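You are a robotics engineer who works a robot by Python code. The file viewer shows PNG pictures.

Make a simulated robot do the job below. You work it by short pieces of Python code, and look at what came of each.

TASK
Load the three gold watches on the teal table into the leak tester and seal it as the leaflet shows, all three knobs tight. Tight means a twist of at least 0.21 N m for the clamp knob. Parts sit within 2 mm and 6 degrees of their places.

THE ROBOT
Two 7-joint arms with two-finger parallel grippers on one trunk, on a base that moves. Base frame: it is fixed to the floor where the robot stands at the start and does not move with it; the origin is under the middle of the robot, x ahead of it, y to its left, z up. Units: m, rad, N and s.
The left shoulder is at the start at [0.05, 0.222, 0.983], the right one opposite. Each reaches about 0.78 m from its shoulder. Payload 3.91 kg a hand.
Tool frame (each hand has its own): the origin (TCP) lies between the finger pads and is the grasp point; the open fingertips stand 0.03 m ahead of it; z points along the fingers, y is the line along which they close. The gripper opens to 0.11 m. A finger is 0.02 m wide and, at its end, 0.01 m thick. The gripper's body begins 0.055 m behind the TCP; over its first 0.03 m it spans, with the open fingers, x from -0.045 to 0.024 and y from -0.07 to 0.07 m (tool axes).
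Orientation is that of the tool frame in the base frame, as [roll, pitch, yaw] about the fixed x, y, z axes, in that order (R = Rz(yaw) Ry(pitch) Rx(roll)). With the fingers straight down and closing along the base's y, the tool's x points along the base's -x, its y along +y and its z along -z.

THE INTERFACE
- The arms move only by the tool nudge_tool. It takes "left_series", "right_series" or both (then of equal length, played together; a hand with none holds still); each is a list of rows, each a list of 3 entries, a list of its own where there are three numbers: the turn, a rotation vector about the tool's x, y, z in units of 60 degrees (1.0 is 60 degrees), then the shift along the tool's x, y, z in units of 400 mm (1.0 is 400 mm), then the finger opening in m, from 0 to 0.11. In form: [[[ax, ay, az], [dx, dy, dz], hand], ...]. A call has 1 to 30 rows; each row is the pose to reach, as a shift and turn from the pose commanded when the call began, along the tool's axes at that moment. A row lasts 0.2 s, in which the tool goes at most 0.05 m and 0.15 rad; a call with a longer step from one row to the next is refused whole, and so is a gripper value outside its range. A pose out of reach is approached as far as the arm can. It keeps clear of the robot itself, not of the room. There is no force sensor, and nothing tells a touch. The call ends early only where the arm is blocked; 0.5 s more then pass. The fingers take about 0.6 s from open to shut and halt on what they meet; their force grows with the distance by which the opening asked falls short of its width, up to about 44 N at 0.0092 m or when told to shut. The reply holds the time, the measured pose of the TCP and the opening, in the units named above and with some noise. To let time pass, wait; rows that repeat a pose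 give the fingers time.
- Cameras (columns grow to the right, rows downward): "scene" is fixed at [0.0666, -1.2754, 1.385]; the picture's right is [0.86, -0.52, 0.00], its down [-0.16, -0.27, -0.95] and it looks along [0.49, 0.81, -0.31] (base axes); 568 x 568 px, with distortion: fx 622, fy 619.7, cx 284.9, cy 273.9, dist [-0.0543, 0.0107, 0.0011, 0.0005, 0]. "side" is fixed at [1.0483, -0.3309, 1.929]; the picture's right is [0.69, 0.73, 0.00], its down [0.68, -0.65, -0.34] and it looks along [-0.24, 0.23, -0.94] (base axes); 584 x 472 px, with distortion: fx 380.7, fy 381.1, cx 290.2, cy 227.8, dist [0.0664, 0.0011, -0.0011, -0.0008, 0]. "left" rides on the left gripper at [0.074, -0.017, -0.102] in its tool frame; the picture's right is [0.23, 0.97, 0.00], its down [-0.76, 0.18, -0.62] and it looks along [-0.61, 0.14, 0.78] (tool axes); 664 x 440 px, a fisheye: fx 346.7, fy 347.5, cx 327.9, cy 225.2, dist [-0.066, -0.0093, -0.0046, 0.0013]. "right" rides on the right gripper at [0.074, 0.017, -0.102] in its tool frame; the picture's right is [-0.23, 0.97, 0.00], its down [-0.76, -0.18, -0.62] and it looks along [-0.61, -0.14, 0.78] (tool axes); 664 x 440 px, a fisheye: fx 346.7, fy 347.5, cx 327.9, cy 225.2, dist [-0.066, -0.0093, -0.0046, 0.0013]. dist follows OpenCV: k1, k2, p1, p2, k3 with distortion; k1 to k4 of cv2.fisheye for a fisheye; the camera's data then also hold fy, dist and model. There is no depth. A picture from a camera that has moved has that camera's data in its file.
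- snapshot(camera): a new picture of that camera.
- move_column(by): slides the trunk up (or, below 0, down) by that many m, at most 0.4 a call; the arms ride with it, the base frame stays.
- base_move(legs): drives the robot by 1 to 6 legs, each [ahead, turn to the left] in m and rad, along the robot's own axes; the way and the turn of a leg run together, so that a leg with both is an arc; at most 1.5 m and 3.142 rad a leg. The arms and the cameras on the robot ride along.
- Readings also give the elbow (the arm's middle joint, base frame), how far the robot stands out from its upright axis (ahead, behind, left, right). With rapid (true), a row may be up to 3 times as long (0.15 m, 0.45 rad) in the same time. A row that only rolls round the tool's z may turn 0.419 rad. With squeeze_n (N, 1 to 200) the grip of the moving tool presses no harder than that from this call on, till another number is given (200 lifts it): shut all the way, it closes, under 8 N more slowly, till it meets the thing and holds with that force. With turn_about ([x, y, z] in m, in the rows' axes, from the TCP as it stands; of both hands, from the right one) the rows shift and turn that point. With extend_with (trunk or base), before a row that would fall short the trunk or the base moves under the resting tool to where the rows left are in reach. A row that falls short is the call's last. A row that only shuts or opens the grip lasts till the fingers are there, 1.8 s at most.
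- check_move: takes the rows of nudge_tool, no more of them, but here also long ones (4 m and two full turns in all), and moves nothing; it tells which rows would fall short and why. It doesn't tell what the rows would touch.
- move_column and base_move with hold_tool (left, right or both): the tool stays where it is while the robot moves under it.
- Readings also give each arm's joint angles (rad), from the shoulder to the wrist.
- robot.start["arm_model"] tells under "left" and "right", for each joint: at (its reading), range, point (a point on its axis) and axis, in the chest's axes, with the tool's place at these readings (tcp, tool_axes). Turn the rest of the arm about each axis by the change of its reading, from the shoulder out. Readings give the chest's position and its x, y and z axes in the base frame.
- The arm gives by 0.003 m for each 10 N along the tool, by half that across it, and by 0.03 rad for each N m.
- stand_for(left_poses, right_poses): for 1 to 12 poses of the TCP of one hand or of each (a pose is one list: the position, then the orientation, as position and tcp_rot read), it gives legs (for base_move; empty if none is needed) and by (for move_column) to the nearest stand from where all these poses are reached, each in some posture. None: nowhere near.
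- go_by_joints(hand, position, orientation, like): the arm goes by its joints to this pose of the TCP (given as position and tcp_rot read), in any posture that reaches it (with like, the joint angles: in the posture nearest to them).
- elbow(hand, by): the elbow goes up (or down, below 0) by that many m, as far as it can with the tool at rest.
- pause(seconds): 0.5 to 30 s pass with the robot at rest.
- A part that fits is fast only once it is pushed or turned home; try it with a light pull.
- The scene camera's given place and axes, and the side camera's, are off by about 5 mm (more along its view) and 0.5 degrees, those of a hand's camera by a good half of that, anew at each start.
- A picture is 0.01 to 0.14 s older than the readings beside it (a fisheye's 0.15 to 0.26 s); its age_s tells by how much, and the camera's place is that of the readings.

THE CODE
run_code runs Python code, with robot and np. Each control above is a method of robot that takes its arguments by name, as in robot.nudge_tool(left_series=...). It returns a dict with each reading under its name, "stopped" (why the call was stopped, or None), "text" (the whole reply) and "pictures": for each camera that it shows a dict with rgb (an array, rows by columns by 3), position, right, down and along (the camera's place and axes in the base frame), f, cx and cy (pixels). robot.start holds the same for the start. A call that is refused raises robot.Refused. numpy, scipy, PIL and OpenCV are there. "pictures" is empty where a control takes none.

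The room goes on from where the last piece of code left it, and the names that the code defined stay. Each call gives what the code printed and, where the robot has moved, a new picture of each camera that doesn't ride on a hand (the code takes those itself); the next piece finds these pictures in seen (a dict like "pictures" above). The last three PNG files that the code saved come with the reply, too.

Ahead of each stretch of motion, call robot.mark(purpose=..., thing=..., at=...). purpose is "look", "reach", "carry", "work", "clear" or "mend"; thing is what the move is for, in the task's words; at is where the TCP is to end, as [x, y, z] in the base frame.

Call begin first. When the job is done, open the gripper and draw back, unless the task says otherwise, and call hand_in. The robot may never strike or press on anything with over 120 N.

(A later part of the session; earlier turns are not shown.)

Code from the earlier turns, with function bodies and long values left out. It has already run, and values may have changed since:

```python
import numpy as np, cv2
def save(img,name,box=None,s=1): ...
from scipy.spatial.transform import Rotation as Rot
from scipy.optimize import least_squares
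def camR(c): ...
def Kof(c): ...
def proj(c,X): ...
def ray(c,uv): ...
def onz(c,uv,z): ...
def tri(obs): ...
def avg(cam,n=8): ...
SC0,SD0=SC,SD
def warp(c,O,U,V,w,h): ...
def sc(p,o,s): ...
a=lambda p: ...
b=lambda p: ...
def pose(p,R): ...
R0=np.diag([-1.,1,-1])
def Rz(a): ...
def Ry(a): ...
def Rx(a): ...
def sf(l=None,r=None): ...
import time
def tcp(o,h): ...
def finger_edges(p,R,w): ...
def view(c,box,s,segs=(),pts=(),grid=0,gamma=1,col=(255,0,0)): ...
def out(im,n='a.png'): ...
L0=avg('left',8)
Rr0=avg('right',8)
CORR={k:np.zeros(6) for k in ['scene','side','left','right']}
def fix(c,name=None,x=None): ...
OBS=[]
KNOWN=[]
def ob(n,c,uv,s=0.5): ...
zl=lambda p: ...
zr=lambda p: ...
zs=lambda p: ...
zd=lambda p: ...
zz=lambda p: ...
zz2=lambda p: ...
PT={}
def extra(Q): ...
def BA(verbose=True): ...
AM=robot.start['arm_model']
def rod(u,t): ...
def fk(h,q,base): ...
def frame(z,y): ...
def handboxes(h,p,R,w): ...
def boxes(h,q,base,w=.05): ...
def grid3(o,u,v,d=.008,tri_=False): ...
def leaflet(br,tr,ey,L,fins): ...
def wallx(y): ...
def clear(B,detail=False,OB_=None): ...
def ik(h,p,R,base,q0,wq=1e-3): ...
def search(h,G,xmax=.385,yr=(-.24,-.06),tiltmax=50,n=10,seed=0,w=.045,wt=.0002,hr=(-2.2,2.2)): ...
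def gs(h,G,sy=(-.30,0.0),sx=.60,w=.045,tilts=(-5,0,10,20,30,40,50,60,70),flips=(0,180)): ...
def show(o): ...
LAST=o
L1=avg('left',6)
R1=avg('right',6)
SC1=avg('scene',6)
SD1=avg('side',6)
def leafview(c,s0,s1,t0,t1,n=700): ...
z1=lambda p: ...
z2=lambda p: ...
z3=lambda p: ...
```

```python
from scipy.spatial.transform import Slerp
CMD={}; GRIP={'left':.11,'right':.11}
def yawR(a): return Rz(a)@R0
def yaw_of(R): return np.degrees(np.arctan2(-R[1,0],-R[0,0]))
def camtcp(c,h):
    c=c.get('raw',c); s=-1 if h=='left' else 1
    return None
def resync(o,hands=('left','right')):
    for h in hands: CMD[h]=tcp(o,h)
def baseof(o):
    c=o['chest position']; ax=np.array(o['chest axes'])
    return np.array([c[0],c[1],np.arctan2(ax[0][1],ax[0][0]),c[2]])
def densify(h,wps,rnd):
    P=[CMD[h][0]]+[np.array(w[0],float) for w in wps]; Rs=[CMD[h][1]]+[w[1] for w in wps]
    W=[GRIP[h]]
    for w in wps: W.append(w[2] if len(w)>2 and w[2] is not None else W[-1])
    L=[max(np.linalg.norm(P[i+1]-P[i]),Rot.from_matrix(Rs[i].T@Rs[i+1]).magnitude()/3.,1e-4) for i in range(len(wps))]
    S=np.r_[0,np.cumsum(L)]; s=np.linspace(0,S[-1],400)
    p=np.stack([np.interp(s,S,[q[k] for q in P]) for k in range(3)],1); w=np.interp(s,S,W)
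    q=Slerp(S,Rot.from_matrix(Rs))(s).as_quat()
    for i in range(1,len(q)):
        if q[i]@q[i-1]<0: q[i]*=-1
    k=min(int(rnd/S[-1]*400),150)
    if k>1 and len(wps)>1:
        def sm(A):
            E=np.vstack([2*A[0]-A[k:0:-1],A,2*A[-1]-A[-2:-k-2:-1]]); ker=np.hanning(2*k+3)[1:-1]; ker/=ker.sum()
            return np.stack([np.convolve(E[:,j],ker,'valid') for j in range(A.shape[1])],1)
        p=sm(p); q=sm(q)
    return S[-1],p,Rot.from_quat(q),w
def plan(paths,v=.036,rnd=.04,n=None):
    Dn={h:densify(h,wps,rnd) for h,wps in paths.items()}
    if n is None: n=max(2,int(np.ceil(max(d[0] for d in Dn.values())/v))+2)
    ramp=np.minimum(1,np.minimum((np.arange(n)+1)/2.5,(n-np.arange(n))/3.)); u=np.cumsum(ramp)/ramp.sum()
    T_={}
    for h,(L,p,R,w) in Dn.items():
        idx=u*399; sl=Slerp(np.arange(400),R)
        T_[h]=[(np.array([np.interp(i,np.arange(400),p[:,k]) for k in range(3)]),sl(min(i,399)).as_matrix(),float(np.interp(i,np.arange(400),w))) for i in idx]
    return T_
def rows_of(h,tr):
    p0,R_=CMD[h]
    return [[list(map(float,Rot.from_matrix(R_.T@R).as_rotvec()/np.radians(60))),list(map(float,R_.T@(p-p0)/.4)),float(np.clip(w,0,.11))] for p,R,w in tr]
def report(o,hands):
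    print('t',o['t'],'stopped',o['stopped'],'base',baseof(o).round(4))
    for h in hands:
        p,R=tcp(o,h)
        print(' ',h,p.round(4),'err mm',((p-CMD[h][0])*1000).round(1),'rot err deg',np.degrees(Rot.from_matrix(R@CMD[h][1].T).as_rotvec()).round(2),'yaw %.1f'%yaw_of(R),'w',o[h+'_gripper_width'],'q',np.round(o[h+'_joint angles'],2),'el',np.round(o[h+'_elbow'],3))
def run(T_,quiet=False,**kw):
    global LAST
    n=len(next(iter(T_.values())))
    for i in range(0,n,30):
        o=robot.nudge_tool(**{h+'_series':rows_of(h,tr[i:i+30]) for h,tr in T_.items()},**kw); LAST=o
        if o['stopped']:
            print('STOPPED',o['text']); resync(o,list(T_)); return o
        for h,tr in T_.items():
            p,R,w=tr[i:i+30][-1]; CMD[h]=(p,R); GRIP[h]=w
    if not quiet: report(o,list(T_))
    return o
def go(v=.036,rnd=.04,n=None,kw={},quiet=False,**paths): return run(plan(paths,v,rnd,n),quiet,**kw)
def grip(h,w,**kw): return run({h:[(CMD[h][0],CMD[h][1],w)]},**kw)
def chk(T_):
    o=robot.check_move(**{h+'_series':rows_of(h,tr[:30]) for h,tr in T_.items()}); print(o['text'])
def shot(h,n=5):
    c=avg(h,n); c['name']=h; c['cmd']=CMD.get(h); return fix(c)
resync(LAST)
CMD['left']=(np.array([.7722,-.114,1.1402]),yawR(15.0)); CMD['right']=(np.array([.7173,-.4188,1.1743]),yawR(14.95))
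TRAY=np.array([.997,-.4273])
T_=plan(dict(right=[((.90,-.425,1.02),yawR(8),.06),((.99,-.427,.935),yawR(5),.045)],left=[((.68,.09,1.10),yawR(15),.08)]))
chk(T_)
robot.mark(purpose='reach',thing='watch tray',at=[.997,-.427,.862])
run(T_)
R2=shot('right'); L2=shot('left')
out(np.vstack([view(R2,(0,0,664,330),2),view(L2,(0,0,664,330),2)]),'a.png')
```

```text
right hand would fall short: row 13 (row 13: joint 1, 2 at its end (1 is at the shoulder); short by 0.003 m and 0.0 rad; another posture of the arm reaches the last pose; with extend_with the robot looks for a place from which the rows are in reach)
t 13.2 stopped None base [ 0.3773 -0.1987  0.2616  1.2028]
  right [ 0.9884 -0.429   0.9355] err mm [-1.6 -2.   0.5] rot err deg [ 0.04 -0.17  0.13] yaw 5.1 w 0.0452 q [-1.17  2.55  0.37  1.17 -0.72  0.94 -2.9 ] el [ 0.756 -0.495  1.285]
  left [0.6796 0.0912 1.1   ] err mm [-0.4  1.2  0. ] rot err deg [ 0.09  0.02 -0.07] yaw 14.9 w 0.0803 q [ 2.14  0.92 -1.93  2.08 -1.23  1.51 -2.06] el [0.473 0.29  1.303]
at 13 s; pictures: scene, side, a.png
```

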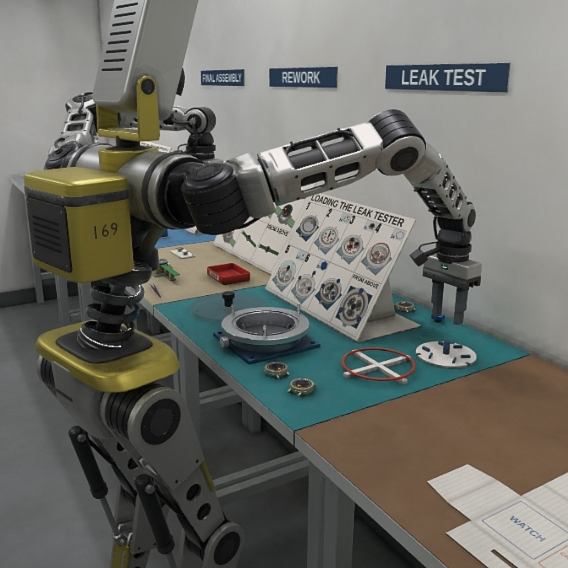

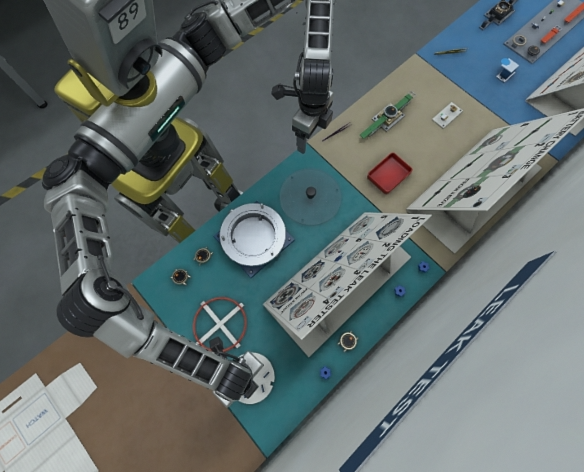

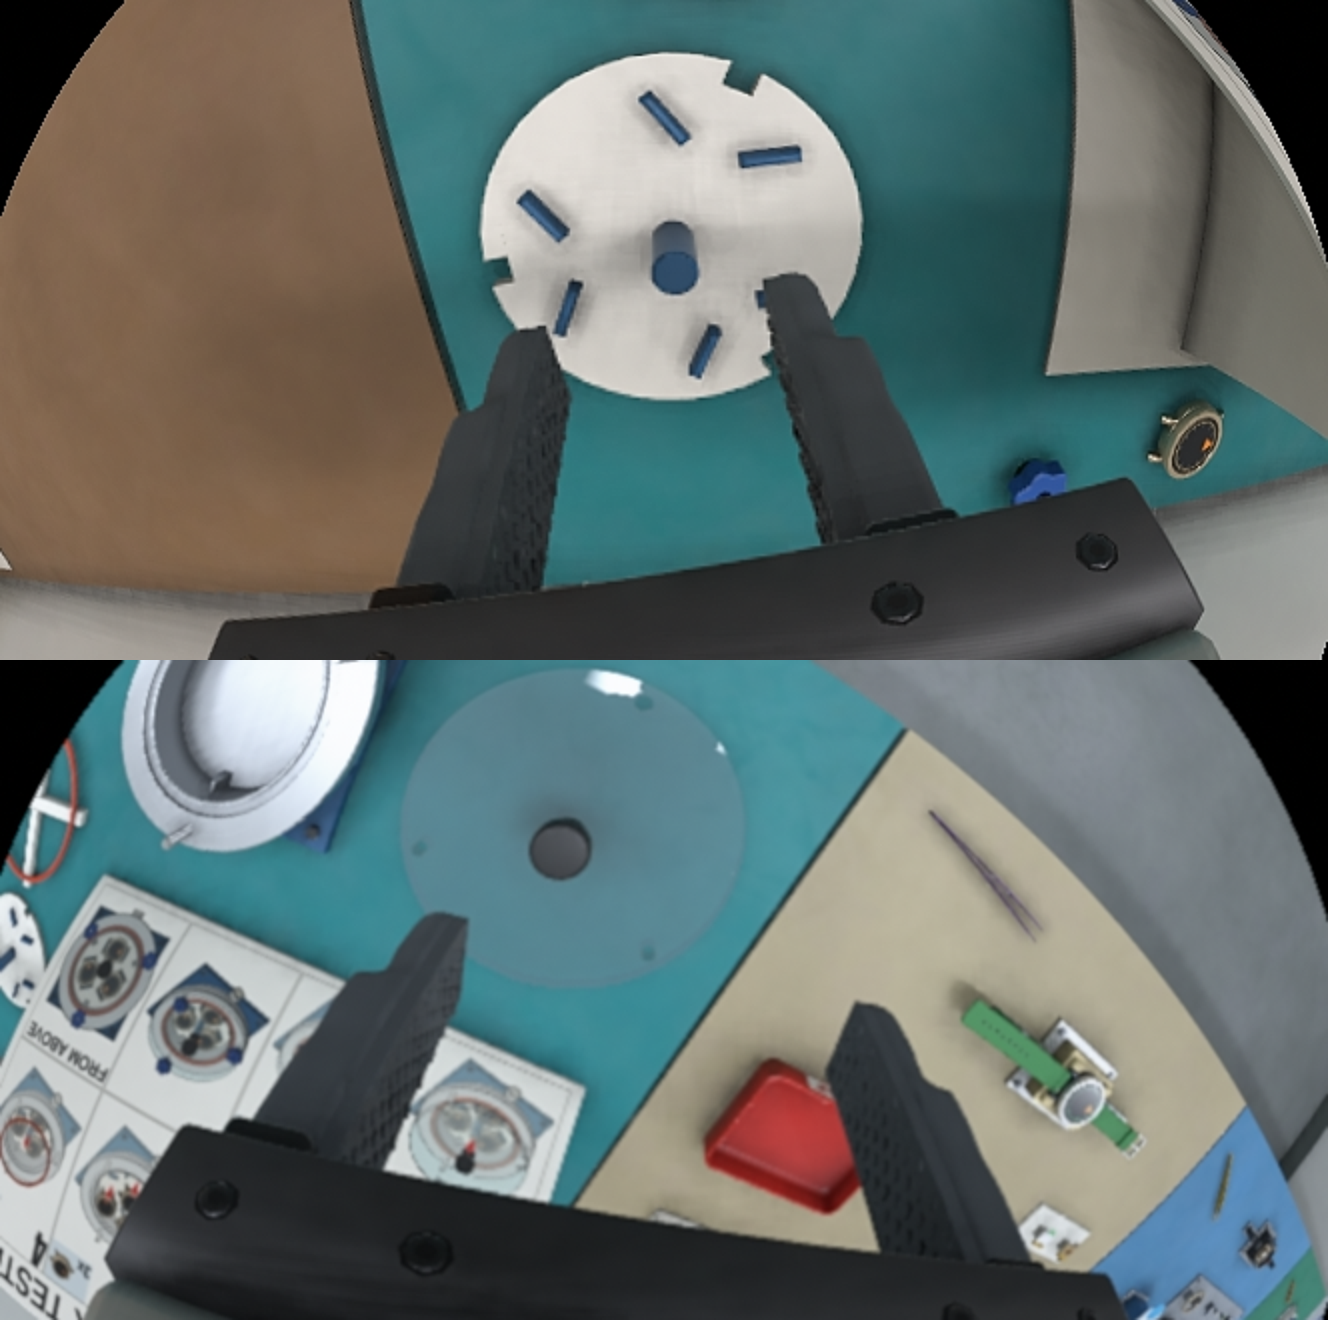

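```python
def family(h,p,R,base,n=60,seed=0):
    rng=np.random.default_rng(seed); lo,hi=AM[h]['range'].T; S=[]
    for i in range(n):
        q,e=ik(h,np.array(p),R,base,rng.uniform(lo,hi),wq=1e-4)
        if e<5e-4:
            el=fk(h,q,base)[2][3]; S.append((min((q-lo).min(),(hi-q).min()),q,el))
    return S
B_=baseof(LAST); qn=np.array(LAST['right_joint angles'])
for nm,p,R in [('tray',(.997,-.427,.862),yawR(5)),('tester',(.71,-.16,.875),yawR(-28))]:
    S=family('right',p,R,B_,40)
    S=[s for s in S if s[1][5]>0]
    for m,q,el in sorted(S,key=lambda s:(s[1][1]>1.57,s[2][2])): print(nm,'%.2f'%m,q.round(2),el.round(3))
for d in ([.007,0,-.073],):
    chk(plan(dict(right=[(CMD['right'][0]+d,CMD['right'][1])])))
out(view(R2,(220,10,450,230),6,grid=10),'a.png')
out(view(R2,(480,0,664,280),5,grid=10,gamma=.8),'b.png')
```

```text
tray 0.06 [ 0.83  0.57 -0.49  0.97 -2.41  1.65 -2.94] [ 0.717 -0.496  1.044]
tray 0.10 [ 0.87  0.62 -0.63  0.97 -2.29  1.61 -2.9 ] [ 0.719 -0.506  1.055]
tray 0.24 [ 1.13 -0.16  1.28  0.97  2.05  1.5   2.55] [ 0.738 -0.303  1.082]
tray 0.21 [ 1.09  0.75 -1.19  0.97 -1.88  1.41 -2.79] [ 0.733 -0.53   1.104]
tray 0.24 [ 1.34  0.77 -1.72  0.97 -1.53  1.22 -2.76] [ 0.746 -0.531  1.149]
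tray 0.24 [ 1.35  0.77 -1.74  0.97 -1.52  1.22 -2.76] [ 0.746 -0.531  1.151]
tray 0.23 [ 1.41  0.76 -1.87  0.97 -1.43  1.17 -2.77] [ 0.75  -0.528  1.161]
tray 0.26 [ 1.46 -0.14  1.97  0.97  1.42  1.17  2.49] [ 0.762 -0.302  1.163]
tray 0.29 [ 1.51 -0.11  2.09  0.97  1.31  1.11  2.5 ] [ 0.765 -0.307  1.176]
tray 0.03 [1.68 0.04 2.54 0.97 0.8  0.91 2.64] [ 0.776 -0.346  1.219]
tray 0.02 [1.68 0.04 2.54 0.97 0.79 0.9  2.64] [ 0.776 -0.346  1.219]
tray 0.01 [1.69 0.05 2.56 0.97 0.77 0.9  2.65] [ 0.776 -0.348  1.22 ]
tray 0.01 [1.69 0.05 2.56 0.97 0.77 0.9  2.65] [ 0.776 -0.348  1.22 ]
tester 0.15 [ 0.73  0.38 -1.16  1.97 -2.29  1.86 -1.08] [ 0.695 -0.44   0.997]
tester 0.33 [ 0.96  0.44 -1.4   1.97 -2.12  1.67 -0.95] [ 0.732 -0.447  1.046]
tester 0.55 [ 1.22  0.45 -1.68  1.97 -1.97  1.46 -0.84] [ 0.762 -0.441  1.105]
tester 0.41 [ 1.66  0.3  -2.16  1.97 -1.72  1.02 -0.71] [ 0.781 -0.395  1.217]
tester 0.08 [ 1.95  0.03 -2.48  1.97 -1.47  0.62 -0.7 ] [ 0.756 -0.325  1.298]
right hand would fall short: row 1, 2, 3, 4, 5 (row 1: joint 1, 2 at its end (1 is at the shoulder); short by 0.01 m and 0.0 rad; another posture of the arm reaches the last pose; with extend_with the robot looks for a place from which the rows are in reach)
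at 13 s; pictures: scene, side, a.png, b.png
```

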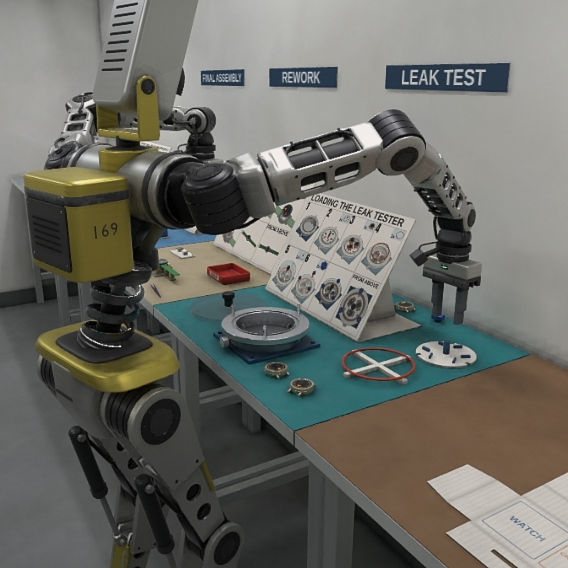

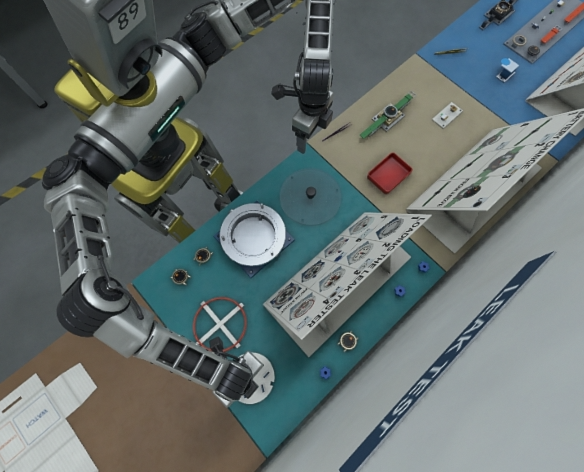

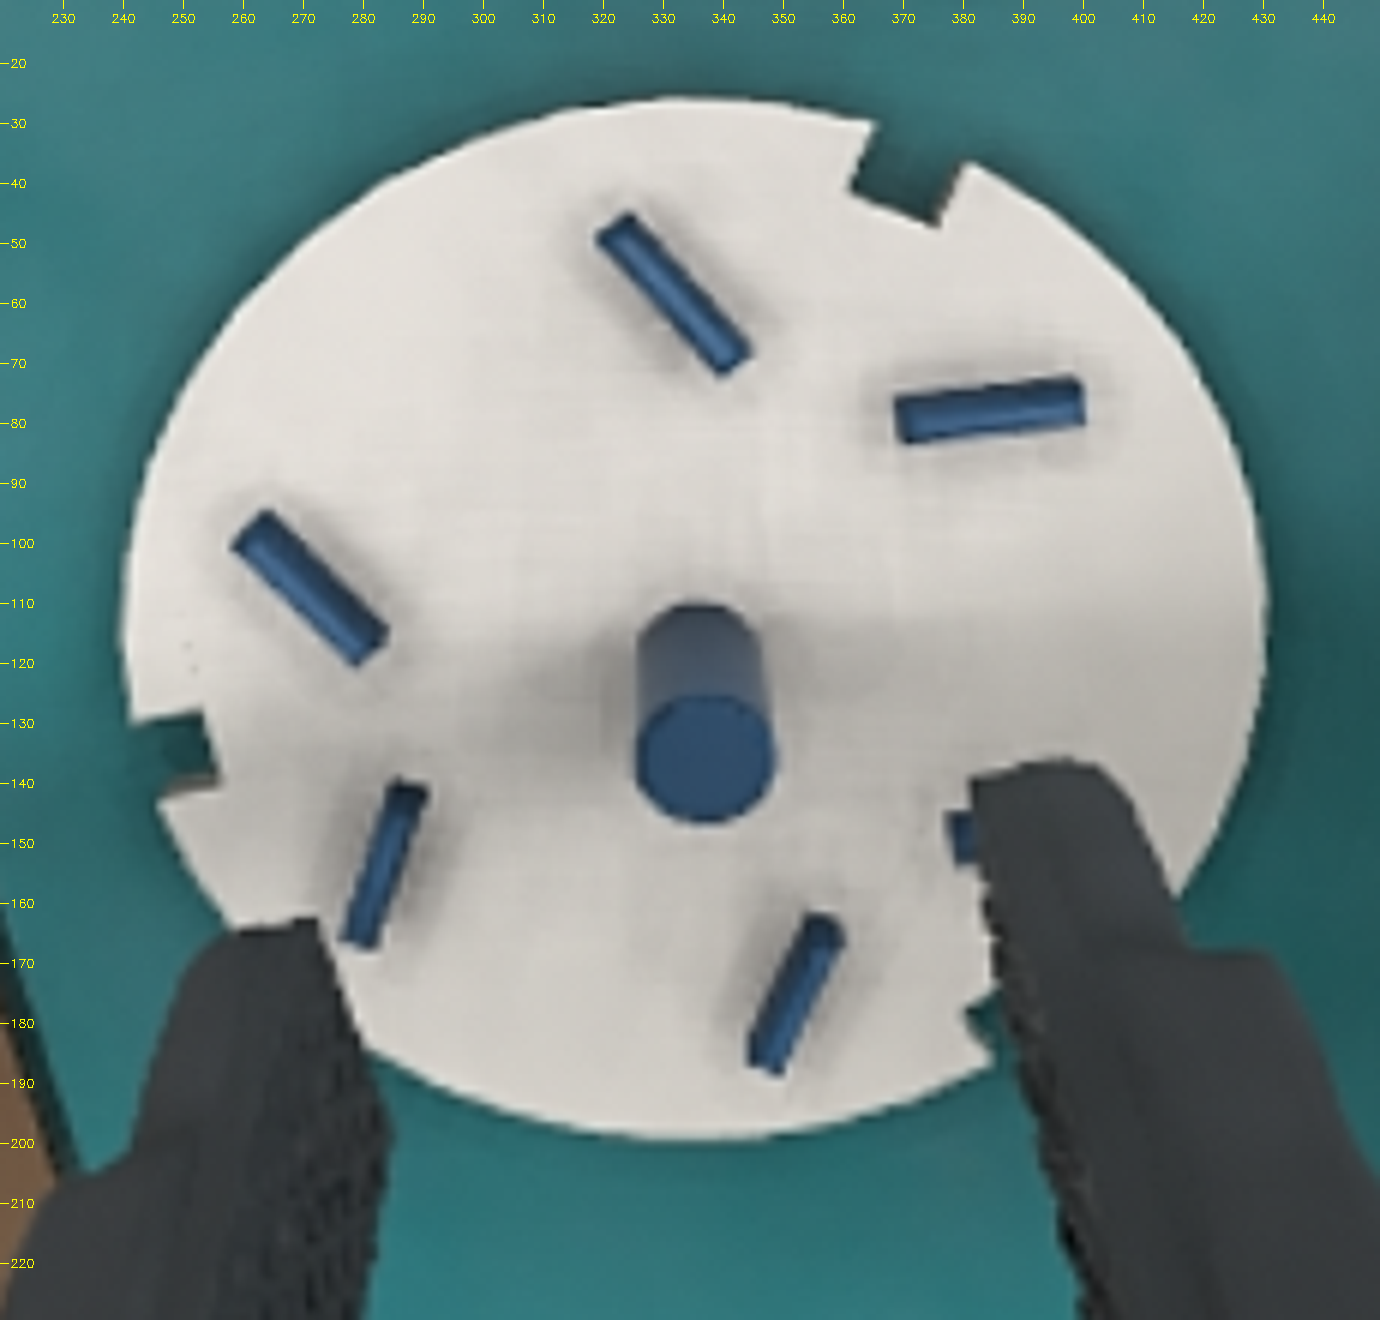

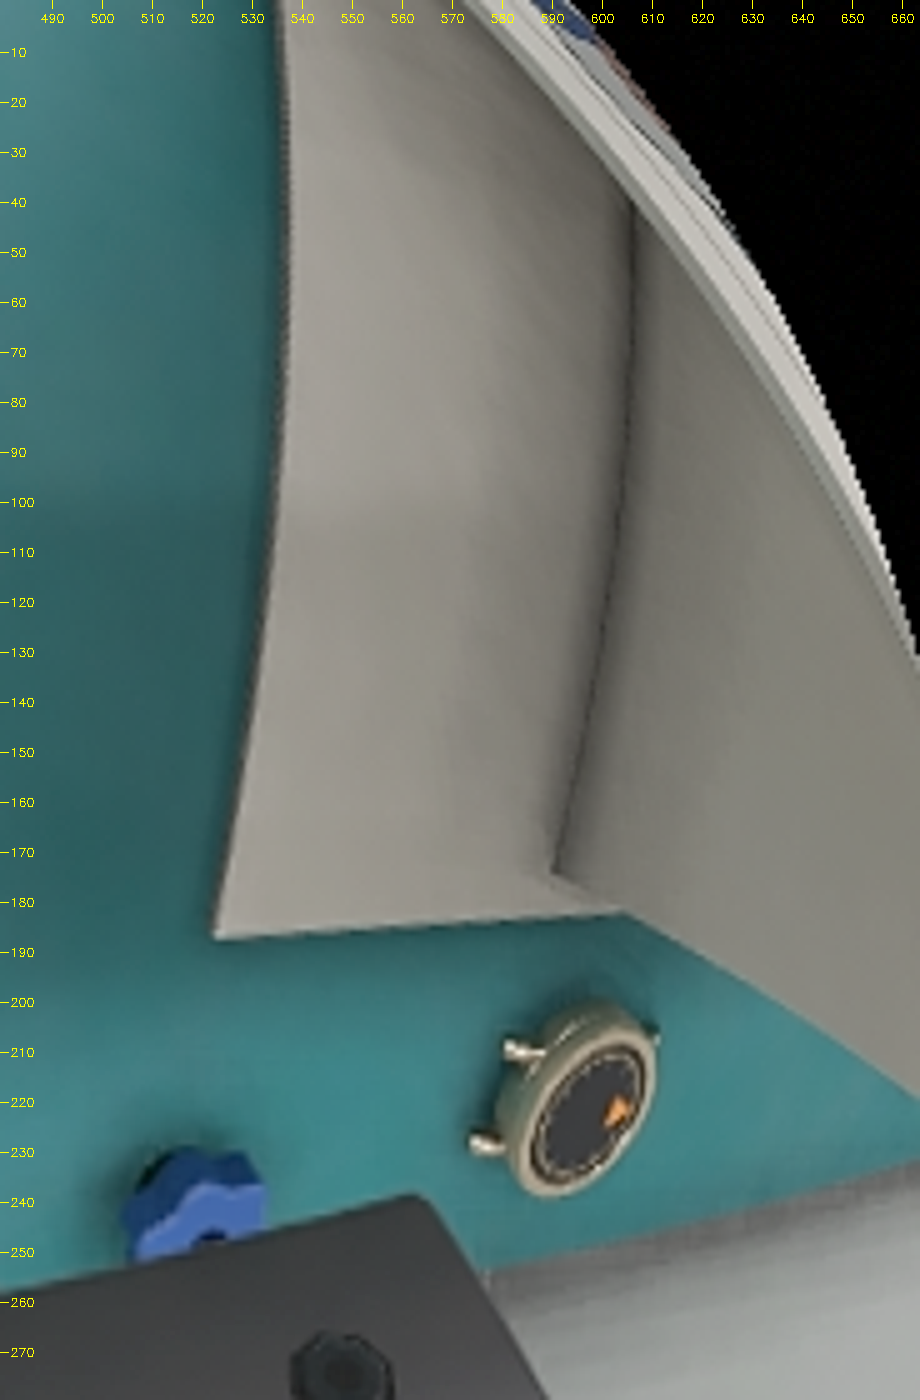

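```python
z4=lambda p:sc(p,(220,10),6); z5=lambda p:sc(p,(480,0),5)
for n,p in {'tray post':(706,759),'barA':(989,410),'barC':(674,294),'barD':(310,588),'barE':(384,866),'barF':(796,995)}.items(): ob(n,R2,z4(p),.6)
for n,p in {'foot1':(213,938),'w3':(587,1113)}.items(): ob(n,R2,z5(p),.7)
z6=lambda p:sc((p[0],p[1]-660),(0,0),2)
for n,p in {'lh1':(644,702),'lh2':(419,848),'lh3':(648,953),'lidk':(560,851),'tFL':(907,729),'twz':(930,811),'leaf BR':(104,875),'leaf BL':(586,1087),'pBL':(329,853),'bBL':(314,832),'sF':(167,845)}.items(): ob(n,L2,z6(p),.7)
BA()
for k in ['tray post','barA','barB','barC','barD','barE','barF','w3','foot1','tFL','sF','sL','sR','lidk']: print(k,PT[k].round(4))
R2=fix(R2)
zt_=.8225
N=onz(R2,[z4(p) for p in [(877,121),(848,189),(940,228),(968,161),(131,723),(204,709),(221,785),(157,801),(962,1013),(993,1060)]],zt_); print(N.round(4))
rim=onz(R2,[z4(p) for p in [(690,96),(400,173),(200,370),(122,640),(200,890),(400,1062),(690,1140),(940,1087),(1220,810),(1267,610),(1200,380),(1050,222)]],zt_)
def circ(Q):
    s=least_squares(lambda x:np.hypot(Q[:,0]-x[0],Q[:,1]-x[1])-x[2],[*Q[:,:2].mean(0),.05]); return s.x,np.abs(s.fun).max()
print(circ(rim), onz(R2,z4((699,662)),zt_))
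print('fin', onz(R2,z5((553,873)),.822))
for uv in [(553,873),(740,985),(918,1098)]:
    v=ray(R2,z5(uv))[0]; print(R2['position']+v*(-.1955-R2['position'][1])/v[1])
print('table back', onz(R2,[z5((490,1270)),z5((915,1163)),(150,296),(10,289)],.817))
Bl=B_.copy(); Bl[3]-=.12
for p in [(.997,-.427,.862),(.99,-.427,.935)]:
    q,e=ik('right',np.array(p),yawR(-3),Bl,qn); print(q.round(2),e)
```

```text
big pBL side [0.4 1.3]
cost 59.315611564275414 347
scene [0.63 0.61 0.01] [3.2 3.6 2.7]
side [0.01 0.34 0.25] [-2.7  0.6 -2. ]
left [-0.21 -0.01 -0.2 ] [-0.6  0.2  5.7]
right [-0.46  0.16  0.28] [-5.2 -1.   5.7]
tray post [ 0.9992 -0.4287  0.8507]
barA [ 0.9733 -0.3955  0.8273]
barB [ 1.023  -0.3942  0.8271]
barC [ 0.9572 -0.4257  0.8265]
barD [ 0.9835 -0.4683  0.8256]
barE [ 1.0176 -0.4669  0.8267]
barF [ 1.0406 -0.4231  0.8279]
w3 [ 1.1156 -0.1718  0.832 ]
foot1 [ 1.0705 -0.2808  0.822 ]
tFL [0.5794 0.196  0.817 ]
sF [ 0.7978 -0.1631  0.89  ]
sL [ 0.6695 -0.0847  0.89  ]
sR [ 0.6669 -0.2345  0.8904]
lidk [0.732  0.0623 0.8618]
[[ 0.9414 -0.403   0.8225]
 [ 0.9486 -0.4068  0.8225]
 [ 0.9538 -0.3979  0.8225]
 [ 0.9466 -0.3943  0.8225]
 [ 0.9966 -0.4925  0.8225]
 [ 0.9966 -0.4837  0.8225]
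 [ 1.0063 -0.4841  0.8225]
 [ 1.0068 -0.4919  0.8225]
 [ 1.0493 -0.4033  0.8225]
 [ 1.0565 -0.3999  0.8225]]
(array([ 1.00009074, -0.42897245,  0.06341869]), np.float64(0.0006734416848099972)) [[ 1.000203   -0.42878101  0.8225    ]]
fin [[ 1.06232505 -0.19658374  0.822     ]]
[ 1.06302577 -0.1955      0.82098721]
[ 1.0465647  -0.1955      0.87951599]
[ 1.03038926 -0.1955      0.92890769]
table back [[ 1.17550877 -0.16668042  0.817     ]
 [ 1.18186344  0.06998133  0.817     ]
 [ 1.16443603 -0.66227687  0.817     ]
 [ 1.15638818 -1.05592031  0.817     ]]
[-1.09  2.56  0.38  1.13 -0.71  1.05 -2.78] 1.3658971894842178e-06
[-0.91  2.55  0.35  1.18 -0.7   1.18 -2.77] 1.5808482824678745e-06
at 13 s; pictures: none, as the robot has not moved
```

```python
MOUNT={}
for h,c in (('left',L0),('right',Rr0)):
    Rt=AM[h]['tool_axes'].T; M=camR(c)@Rt
    d={k:v for k,v in c.items() if k!='rgb'}; d['position']=np.array([.0741,(-1 if h=='left' else 1)*.0173,-.1025]); d['right'],d['down'],d['along']=M
    MOUNT[h]=d; print(h,M.round(4))
FING=[]
def fo(h,w,sx,sy,uv,s=.8): FING.append((h,w,sx,sy,np.array(uv),s))
h2=lambda p:sc(p,(0,0),2)
fo('right',.045,1,1,z4((970,778))); fo('right',.045,1,-1,z4((318,917))); fo('right',.045,-1,-1,z4((395,1135)),1.5)
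fo('right',.11,1,1,z3((719,448))); fo('right',.11,-1,1,z3((729,590)),1.5); fo('right',.11,1,-1,z6((412,1018))); fo('right',.11,-1,-1,z6((444,1083)),1.5)
fo('left',.11,1,-1,z1((733,557)),1.2); fo('left',.11,-1,-1,z1((724,745)),1.5); fo('left',.11,1,1,z2((606,801))); fo('left',.11,-1,1,z2((536,945)),1.5)
fo('left',.08,1,-1,z6((468,919))); fo('left',.08,-1,-1,z6((460,1000)),1.5); fo('left',.08,1,1,z6((857,1001))); fo('left',.08,-1,1,z6((826,1071)),1.5)
SHOT={}
def fix(c,name=None,x=None,sh=None):
    name=name or c['name']
    x=CORR[name] if x is None else x
    raw=c.get('raw',c)
    if sh is None: sh=SHOT.get(id(raw),np.zeros(6))
    x=x+sh
    M=camR(raw); d=dict(raw); d['raw']=raw; d['name']=name
    M2=Rot.from_rotvec(x[:3]).as_matrix().T@M
    d['right'],d['down'],d['along']=M2; d['position']=raw['position']+M.T@x[3:]
    return d
FP=np.array([.01,0,.03])
def BA(verbose=True):
    global FP
    names=[n for n in dict.fromkeys(o[0] for o in OBS) if sum(o[0]==n for o in OBS)>1]
    cams=list(CORR); groups={}
    for o in OBS:
        if o[0] in names: groups.setdefault(id(o[1]),(o[1],[]))[1].append(o)
    hs=[k for k,(c,_) in groups.items() if c['name'] in('left','right')]
    n0=27+6*len(hs)
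    x0=np.r_[np.concatenate([CORR[k] for k in cams]),FP,np.concatenate([SHOT.get(k,np.zeros(6)) for k in hs]),np.concatenate([PT[n] if n in PT else tri([(fix(o[1]),o[2]) for o in OBS if o[0]==n])[0] for n in names])]
    def res(x,rep=False):
        C={k:x[6*i:6*i+6] for i,k in enumerate(cams)}; Q=dict(zip(names,x[n0:].reshape(-1,3))); S=dict(zip(hs,x[27:n0].reshape(-1,6))); fp=x[24:27]; r=[]
        for k,(c,os_) in groups.items():
            cc=fix(c,x=C[c['name']],sh=S.get(k,np.zeros(6))); e=proj(cc,[Q[o[0]] for o in os_])-np.array([o[2] for o in os_])
            r+=list((e/np.array([o[3] for o in os_])[:,None]).ravel())
            if rep:
                for o,ee in zip(os_,e):
                    if np.abs(ee).max()>2.2*o[3]: print('  big',o[0],c['name'],ee.round(1))
        for X,c,uv,s in KNOWN: r+=list((proj(fix(c,x=C[c['name']]),X)[0]-uv)/s)
        for h in MOUNT:
            cc=fix(MOUNT[h],x=C[h]); F=[f for f in FING if f[0]==h]
            e=proj(cc,[(f[2]*fp[0],f[3]*(f[1]/2+fp[1]),fp[2]) for f in F])-np.array([f[4] for f in F])
            r+=list((e/np.array([f[5] for f in F])[:,None]).ravel())
            if rep: print('  fingers',h,e.round(1).tolist())
        r+=list((fp-[.01,0,.03])/[.0005,.001,.0007])
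        for k in cams:
            f=1 if k in('scene','side') else .55
            r+=list(C[k][:3]/(f*np.radians(.45)))+list(C[k][3:]/(f*np.array([.004,.004,.008])))
        for v in S.values(): r+=list(v[:3]/.0015)+list(v[3:]/.0007)
        return np.array(r+extra(Q))
    s=least_squares(res,x0,loss='soft_l1',f_scale=2,x_scale=0.001,max_nfev=15)
    res(s.x,verbose)
    for i,k in enumerate(cams): CORR[k]=s.x[6*i:6*i+6]
    FP=s.x[24:27]; SHOT.update(zip(hs,s.x[27:n0].reshape(-1,6)))
    PT.update(zip(names,s.x[n0:].reshape(-1,3)))
    if verbose:
        print('cost',s.cost,len(s.fun),'FP',FP.round(4))
        for k in cams: print(k,np.degrees(CORR[k][:3]).round(2),(CORR[k][3:]*1000).round(1))
        for k in hs: print('  shot',groups[k][0]['name'],np.degrees(SHOT[k][:3]).round(2),(SHOT[k][3:]*1000).round(1))
t0=time.time(); BA(); print(time.time()-t0)
for k in ['tray post','barA','barB','barC','barD','barE','barF','w3','foot1','tFL','sF','sL','sR','lidk']: print(k,PT[k].round(4))
```

```text
left [[ 2.289e-01  9.735e-01  2.000e-04]
 [-7.616e-01  1.792e-01 -6.228e-01]
 [-6.063e-01  1.424e-01  7.824e-01]]
right [[-0.2272  0.9739 -0.0011]
 [-0.7608 -0.1781 -0.6241]
 [-0.608  -0.141   0.7813]]
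  fingers left [[-1.0, 0.5], [-1.4, -1.1], [0.7, 0.3], [-0.1, 2.3], [1.7, -0.2], [1.3, -0.2], [-2.4, -0.4], [-2.4, 0.2]]
  fingers right [[0.3, -0.0], [-0.7, -0.2], [-0.2, -0.0], [0.7, -0.3], [-0.2, -1.7], [0.1, 0.4], [0.2, 1.1]]
cost 59.88456214037583 416 FP [0.0097 0.001  0.03  ]
scene [ 0.62  0.61 -0.  ] [2.3 3.3 4.9]
side [0.01 0.26 0.18] [-0.7 -0.3  0.3]
left [ 0.03 -0.06 -0.2 ] [-0.1  1.1  7.5]
right [-0.34 -0.08  0.1 ] [-1.3 -0.5  4.5]
  shot left [-0.01  0.    0.03] [ 0.2  0.1 -0.4]
  shot right [-0.01  0.    0.01] [0.2 0.1 0.1]
  shot left [-0.02  0.08 -0.16] [0.9 0.1 0.1]
  shot right [-0.05  0.02  0.01] [0.1 0.4 0.6]
  shot right [ 0.01 -0.06  0.01] [-0.8 -0.1  0.2]
  shot left [ 0.05 -0.05  0.04] [-0.3 -0.4 -0.3]
10.85073447227478
tray post [ 0.9992 -0.4268  0.8506]
barA [ 0.9729 -0.3936  0.8274]
barB [ 1.0229 -0.3923  0.827 ]
barC [ 0.9569 -0.4238  0.8269]
barD [ 0.9832 -0.4666  0.8259]
barE [ 1.0175 -0.4652  0.8268]
barF [ 1.0405 -0.4212  0.8277]
w3 [ 1.1148 -0.1706  0.8316]
foot1 [ 1.0699 -0.2792  0.8221]
tFL [0.5787 0.1956 0.8167]
sF [ 0.7973 -0.1618  0.8903]
sL [ 0.6692 -0.0835  0.89  ]
sR [ 0.6666 -0.2325  0.8903]
lidk [0.7312 0.0621 0.8622]
at 13 s; pictures: none, as the robot has not moved
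```

```python
def tcpc(c):
    m=fix(MOUNT[c['name']],sh=np.zeros(6)); R=camR(c).T@camR(m); return c['position']-R@m['position'],R
R2=fix(R2); print(tcpc(R2)[0],yaw_of(tcpc(R2)[1]))
robot.mark(purpose='reach',thing='watch tray',at=[.999,-.427,.862])
o=robot.move_column(by=-.13,hold_tool='right'); LAST=o; show(o); resync(o)
R3=shot('right'); p3,R_3=tcpc(R3); print(p3,yaw_of(R_3))
T_=plan(dict(right=[((.9993,-.4268,.90),yawR(-3),.036),((.9993,-.4268,.863),yawR(-3),.034)]),v=.025,rnd=.015)
chk(T_)
out(view(R3,(220,10,450,230),5,pts=[PT['tray post'],PT['barA'],PT['barC'],PT['barD']]),'a.png')
```

```text
[ 0.98921933 -0.42945295  0.93641187] 5.0689473908576455
t: 13.7
left_position: [0.6795, 0.0912, 1.0999]
left_tcp_rot: [-3.141, 0.0, -2.881]
left_gripper_width: 0.0803
left_joint angles: [2.14, 0.925, -1.927, 2.084, -1.227, 1.51, -2.056]
left_elbow: [0.4722, 0.2901, 1.2989]
right_position: [0.9882, -0.4289, 0.9356]
right_tcp_rot: [-3.142, 0.003, -3.052]
right_gripper_width: 0.0452
right_joint angles: [-1.168, 2.55, 0.367, 1.169, -0.724, 0.937, -2.899]
right_elbow: [0.7555, -0.4954, 1.2854]
right hand out of reach, approached as far as the arm can: row 1
trunk travel left (down, up): [-0.444, 0.038]
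robot x, y, heading: [0.3803, -0.2021, 0.259]
stands out: [0.577, 0.293, 0.515, 0.45]
chest position: [0.3773, -0.1987, 1.2028]
chest axes: [[0.966, 0.2586, 0.0], [-0.2586, 0.966, 0.0], [0.0, 0.0, 1.0]]
[ 0.98910417 -0.42846219  0.93670369] 5.120793201463808
right hand would fall short: row 1, 2, 3, 4, 5, 6 (row 1: joint 1, 2 at its end (1 is at the shoulder); short by 0.005 m and 0.017 rad; another posture of the arm reaches the last pose; with extend_with the robot looks for a place from which the rows are in reach)
at 14 s; pictures: scene, side, a.png
```

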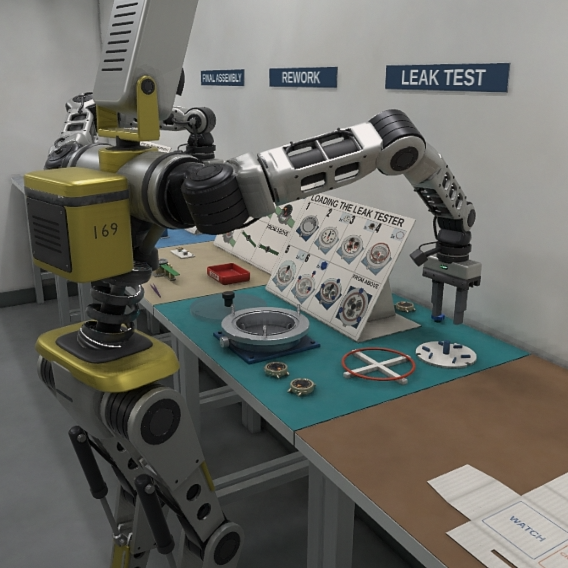

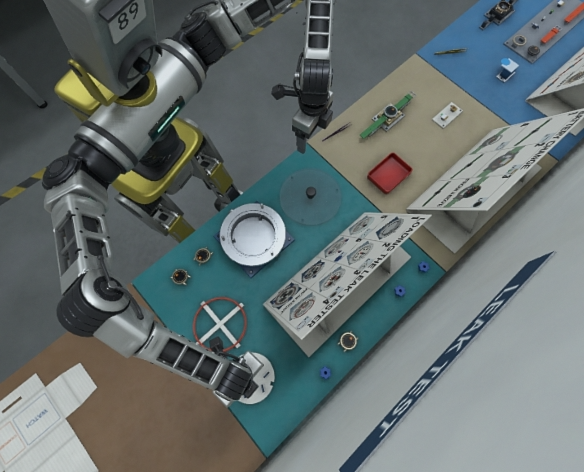

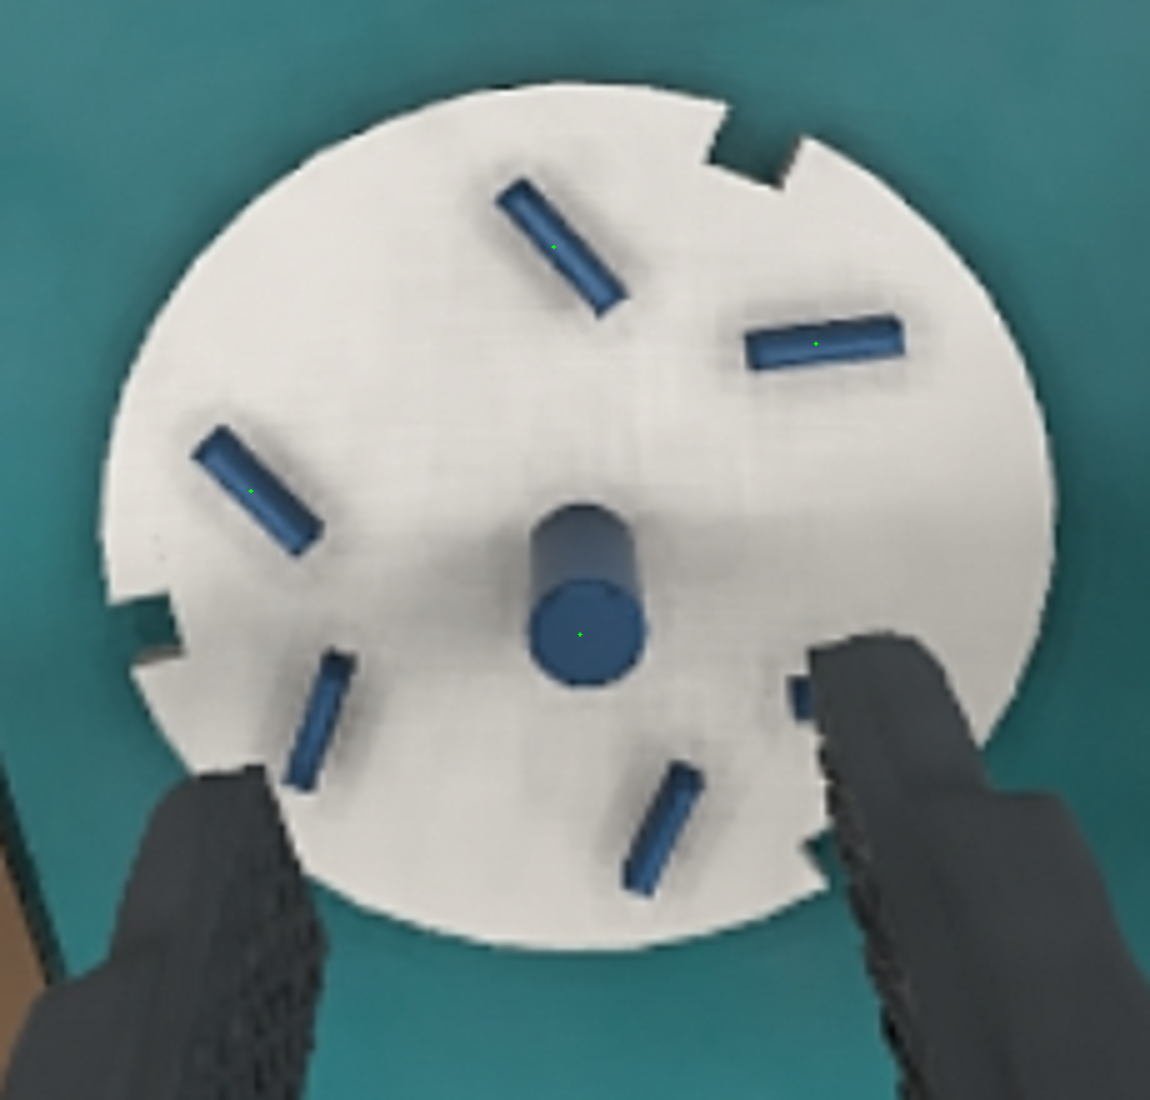

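```python
print(R2['raw']['position'],R3['raw']['position'])
def chkw(h,wps):
    o=robot.check_move(**{h+'_series':rows_of(h,[(np.array(w[0],float),w[1],GRIP[h]) for w in wps])}); return o['text']
p0=CMD['right'][0]
print('up',chkw('right',[(p0+[0,0,.03],yawR(3)),(p0+[.01,0,.065],yawR(-3))]))
print('direct',chkw('right',[(p0+[-.05,0,.05],yawR(0)),((.71,-.16,.96),yawR(-35))]))
for v in [(.75,-.5,.96),(.7,-.55,.95),(.66,-.6,.92),(.75,-.6,.92)]:
    print(v,'|',chkw('right',[(p0+[-.05,-.02,.03],yawR(0)),(v,yawR(-10)),((.71,-.16,.96),yawR(-35))]),'|',chkw('right',[(p0+[-.05,-.02,.03],yawR(0)),(v,yawR(-10)),((.999,-.427,.863),yawR(-3))]))
# straight joint interpolation between branches at candidate places
def jpath(h,qa,qb,base):
    return np.array([fk(h,qa+(qb-qa)*t,base)[0] for t in np.linspace(0,1,21)])
for v in [(.99,-.43,.935),(.85,-.5,.96),(.75,-.5,.96),(.75,-.55,.96)]:
    S=[s for s in family('right',v,yawR(-10),B_,30) if s[1][5]>0 and s[1][6]<0]
    A_=[s for s in S if s[1][1]>1.57]; N_=[s for s in S if s[1][1]<1.57]
    if A_ and N_:
        d,i,j=min((np.linalg.norm(jpath('right',s[1],t[1],B_)-v,axis=1).max(),i,j) for i,s in enumerate(A_) for j,t in enumerate(N_)); print(v,d,A_[i][1].round(2),N_[j][1].round(2))
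    else: print(v,len(A_),len(N_))
```

```text
[ 0.9137 -0.4178  1.0389] [ 0.9135 -0.4177  1.039 ]
up every row is in reach
direct right hand would fall short: row 2 (row 2: joint 1, 2 at its end (1 is at the shoulder); short by 0.093 m and 0.157 rad; another posture of the arm reaches the last pose; with extend_with the robot looks for a place from which the rows are in reach)
(0.75, -0.5, 0.96) | right hand would fall short: row 3 (row 3: joint 1, 2 at its end (1 is at the shoulder); short by 0.078 m and 0.105 rad; another posture of the arm reaches the last pose; with extend_with the robot looks for a place from which the rows are in reach) | right hand would fall short: row 3 (row 3: joint 1, 2 at its end (1 is at the shoulder); short by 0.059 m and 0.017 rad; another posture of the arm reaches the last pose; with extend_with the robot looks for a place from which the rows are in reach)
(0.7, -0.55, 0.95) | right hand would fall short: row 3 (row 3: joint 1, 2 at its end (1 is at the shoulder); short by 0.081 m and 0.087 rad; another posture of the arm reaches the last pose; with extend_with the robot looks for a place from which the rows are in reach) | right hand would fall short: row 3 (row 3: joint 1, 2 at its end (1 is at the shoulder); short by 0.062 m and 0.017 rad; another posture of the arm reaches the last pose; with extend_with the robot looks for a place from which the rows are in reach)
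(0.66, -0.6, 0.92) | right hand would fall short: row 3 (row 3: joint 4 at its end (1 is at the shoulder); short by 0.316 m and 0.314 rad; another posture of the arm reaches the last pose; with extend_with the robot looks for a place from which the rows are in reach) | right hand would fall short: row 3 (row 3: joint 1, 2 at its end (1 is at the shoulder); short by 0.065 m and 0.017 rad; another posture of the arm reaches the last pose; with extend_with the robot looks for a place from which the rows are in reach)
(0.75, -0.6, 0.92) | right hand would fall short: row 3 (row 3: joint 1, 2 at its end (1 is at the shoulder); short by 0.083 m and 0.087 rad; another posture of the arm reaches the last pose; with extend_with the robot looks for a place from which the rows are in reach) | right hand would fall short: row 3 (row 3: joint 1, 2 at its end (1 is at the shoulder); short by 0.068 m and 0.035 rad; another posture of the arm reaches the last pose; with extend_with the robot looks for a place from which the rows are in reach)
(0.99, -0.43, 0.935) 0 4
(0.85, -0.5, 0.96) 0 5
(0.75, -0.5, 0.96) 5 0
(0.75, -0.55, 0.96) 4 0
at 14 s; pictures: scene, side
```

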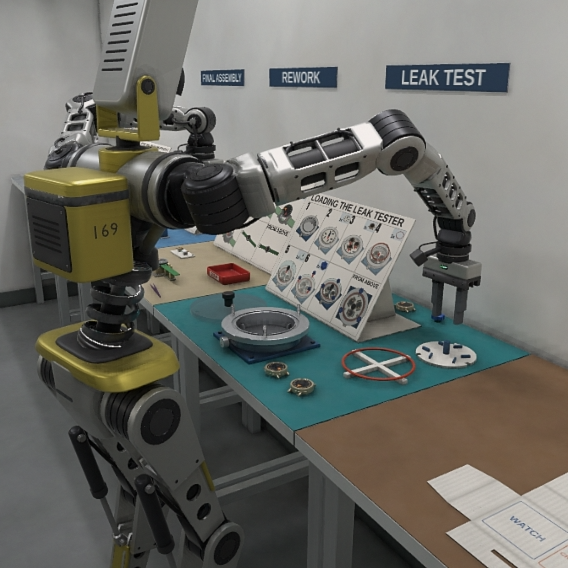

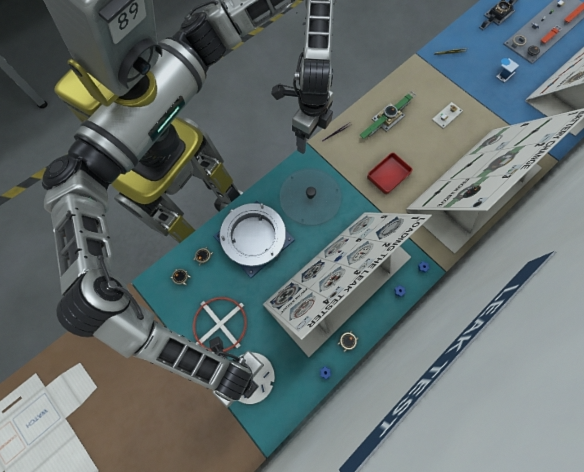

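```python
def ikj(h,p,R,base,q0,j,val):
    lo,hi=AM[h]['range'].T; idx=[i for i in range(7) if i!=j]
    def mk(x):
        q=np.empty(7); q[idx]=x; q[j]=val; return q
    def f(x):
        pp,RR,_,_=fk(h,mk(x),base); return np.r_[pp-p,.2*Rot.from_matrix(RR@R.T).as_rotvec()]
    s=least_squares(f,np.clip(np.array(q0)[idx],lo[idx]+.011,hi[idx]-.011),bounds=(lo[idx]+.005,hi[idx]-.005)); return mk(s.x),np.linalg.norm(s.fun)
def track(h,tr,base,q):
    Q=[]
    for p,R,w in tr:
        q,e=ik(h,p,R,base,q,wq=2e-3); Q.append((q,e))
    return Q
def segd(P,A,B):
    t=np.clip((P-A)@(B-A)/max((B-A)@(B-A),1e-9),0,1); return np.linalg.norm(P-A-t[:,None]*(B-A),axis=1)
qn=np.array(LAST['right_joint angles'])
H=np.array([.985,-.44,.96]); qh,e=ikj('right',H,yawR(-8),B_,[1.4,.76,-1.87,.97,-1.43,1.17,-2.77],0,1.55); print(qh.round(2),e)
for v in [(.8,-.5,.98),(.75,-.5,.98),(.8,-.58,.98),(.75,-.6,.98),(.8,-.65,.98),(.85,-.7,.98),(.75,-.7,.98)]:
    v=np.array(v); tr=plan(dict(right=[(v,yawR(-25))]))['right']; qa,e=track('right',tr,B_,qn)[-1]
    P_=jpath('right',qa,qh,B_); print(v,qa.round(2),'e %.4f'%e,'to hover: dev %.3f minz %.3f'%(segd(P_,v,H).max(),P_[:,2].min()),'x max %.2f'%P_[:,0].max())
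    for J1 in (1.3,1.7):
        qb,e=ikj('right',v,yawR(-25),B_,[1.5,1.1,-1.9,1.9,-1.5,1.3,-2.7],0,J1); P_=jpath('right',qa,qb,B_); print('    in place',qb.round(2),'e %.4f'%e,'dev %.3f minz %.3f'%(segd(P_,v,v).max(),P_[:,2].min()))
```

```text
[ 1.55  0.92 -1.72  1.2  -1.52  1.41 -2.47] 2.6524595508271905e-08
[ 0.8  -0.5   0.98] [-0.43  2.49 -0.32  2.07 -0.83  0.56 -2.31] e 0.0000 to hover: dev 0.126 minz 0.885 x max 0.98
    in place [ 1.3   1.57 -1.42  2.07 -1.63  1.47 -1.95] e 0.0000 dev 0.085 minz 0.968
    in place [ 1.7   1.57 -1.82  2.07 -1.63  1.47 -1.95] e 0.0000 dev 0.103 minz 0.958
[ 0.75 -0.5   0.98] [-0.34  2.56 -0.45  2.26 -0.87  0.43 -2.28] e 0.0000 to hover: dev 0.118 minz 0.887 x max 0.98
    in place [ 1.3   1.71 -1.45  2.26 -1.64  1.43 -1.89] e 0.0000 dev 0.061 minz 0.973
    in place [ 1.7   1.72 -1.82  2.26 -1.66  1.49 -1.9 ] e 0.0000 dev 0.077 minz 0.966
[ 0.8  -0.58  0.98] [-0.29  2.34 -0.51  1.93 -0.84  0.67 -2.54] e 0.0000 to hover: dev 0.101 minz 0.874 x max 0.98
    in place [ 1.3   1.72 -1.44  1.93 -1.58  1.43 -2.23] e 0.0000 dev 0.060 minz 0.971
    in place [ 1.7   1.72 -1.8   1.93 -1.62  1.49 -2.23] e 0.0000 dev 0.077 minz 0.963
[ 0.75 -0.6   0.98] [-0.14  2.37 -0.74  2.06 -0.86  0.58 -2.62] e 0.0000 to hover: dev 0.101 minz 0.871 x max 0.98
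    in place [ 1.3   1.91 -1.49  2.06 -1.57  1.38 -2.28] e 0.0000 dev 0.038 minz 0.975
    in place [ 1.7   1.92 -1.78  2.06 -1.65  1.51 -2.29] e 0.0000 dev 0.053 minz 0.970
[ 0.8  -0.65  0.98] [-0.19  2.22 -0.65  1.76 -0.82  0.77 -2.76] e 0.0000 to hover: dev 0.109 minz 0.865 x max 0.98
    in place [ 1.3   1.79 -1.46  1.76 -1.54  1.41 -2.47] e 0.0000 dev 0.046 minz 0.973
    in place [ 1.7   1.79 -1.78  1.76 -1.61  1.49 -2.47] e 0.0000 dev 0.063 minz 0.966
[ 0.85 -0.7   0.98] [-0.35  2.07 -0.44  1.39 -0.83  0.97 -2.89] e 0.0000 to hover: dev 0.126 minz 0.855 x max 0.98
    in place [ 1.3   1.63 -1.43  1.39 -1.53  1.45 -2.68] e 0.0000 dev 0.062 minz 0.967
    in place [ 1.7   1.63 -1.8   1.39 -1.56  1.47 -2.68] e 0.0000 dev 0.079 minz 0.958
[ 0.75 -0.7   0.98] [ 0.01  2.24 -0.94  1.77 -0.77  0.74 -2.97] e 0.0000 to hover: dev 0.114 minz 0.859 x max 0.98
    in place [ 1.3   1.96 -1.52  1.77 -1.51  1.36 -2.64] e 0.0000 dev 0.026 minz 0.977
    in place [ 1.7   1.97 -1.75  1.77 -1.63  1.52 -2.64] e 0.0000 dev 0.040 minz 0.974
at 14 s; pictures: none, as the robot has not moved
```

```python
robot.mark(purpose='mend',thing='arm posture for the watch tray',at=[.99,-.43,.95])
T_=plan(dict(right=[((.81,-.50,1.03),yawR(-15),.045)])); chk(T_); run(T_)
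R4=shot('right')
qa=np.array(LAST['right_joint angles']); B_=baseof(LAST)
H=np.array([.99,-.43,.95])
qh,e=ikj('right',H,yawR(-5),B_,[1.4,.76,-1.87,.97,-1.43,1.17,-2.77],0,1.6); print(qh.round(2),e)
for t in np.linspace(0,1,11):
    q=qa+(qh-qa)*t; p,R,_,_=fk('right',q,B_); print(p.round(3),R[:,2].round(2),clear(boxes('right',q,B_),True))
out(view(R4,(0,0,664,330),2),'a.png')
```

```text
every row is in reach
t 15.8 stopped None base [ 0.3781 -0.1997  0.2616  1.2013]
  right [ 0.8083 -0.499   1.0321] err mm [-1.7  1.   2.1] rot err deg [ 0.08 -0.26 -0.16] yaw -15.2 w 0.0452 q [-0.16  2.18 -0.17  2.05 -1.13  1.02 -2.26] el [ 0.59  -0.628  1.363]
[ 1.6   0.88 -1.85  1.17 -1.45  1.35 -2.52] 1.6943999402177245e-09
[ 0.808 -0.498  1.031] [ 0.  0. -1.] (np.float64(0.2251), 'body', 'leaf')
[ 0.819 -0.536  1.025] [ 0.04  0.07 -1.  ] (np.float64(0.2265), 'tip', 'table')
[ 0.825 -0.562  1.007] [ 0.06  0.14 -0.99] (np.float64(0.2059), 'tip', 'table')
[ 0.832 -0.571  0.98 ] [ 0.06  0.21 -0.98] (np.float64(0.177), 'tip', 'table')
[ 0.842 -0.565  0.951] [ 0.04  0.27 -0.96] (np.float64(0.1459), 'tip', 'table')
[ 0.856 -0.547  0.924] [ 0.01  0.32 -0.95] (np.float64(0.1183), 'tip', 'table')
[ 0.875 -0.52   0.905] [-0.03  0.33 -0.94] (np.float64(0.0987), 'tip', 'table')
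[ 0.898 -0.49   0.895] [-0.06  0.31 -0.95] (np.float64(0.0901), 'tip', 'table')
[ 0.925 -0.463  0.899] [-0.08  0.24 -0.97] (np.float64(0.0948), 'tip', 'table')
[ 0.956 -0.442  0.916] [-0.06  0.14 -0.99] (np.float64(0.1024), 'body', 'leaf')
[ 0.99 -0.43  0.95] [-0.  0. -1.] (np.float64(0.0816), 'body', 'leaf')
at 16 s; pictures: scene, side, a.png
```

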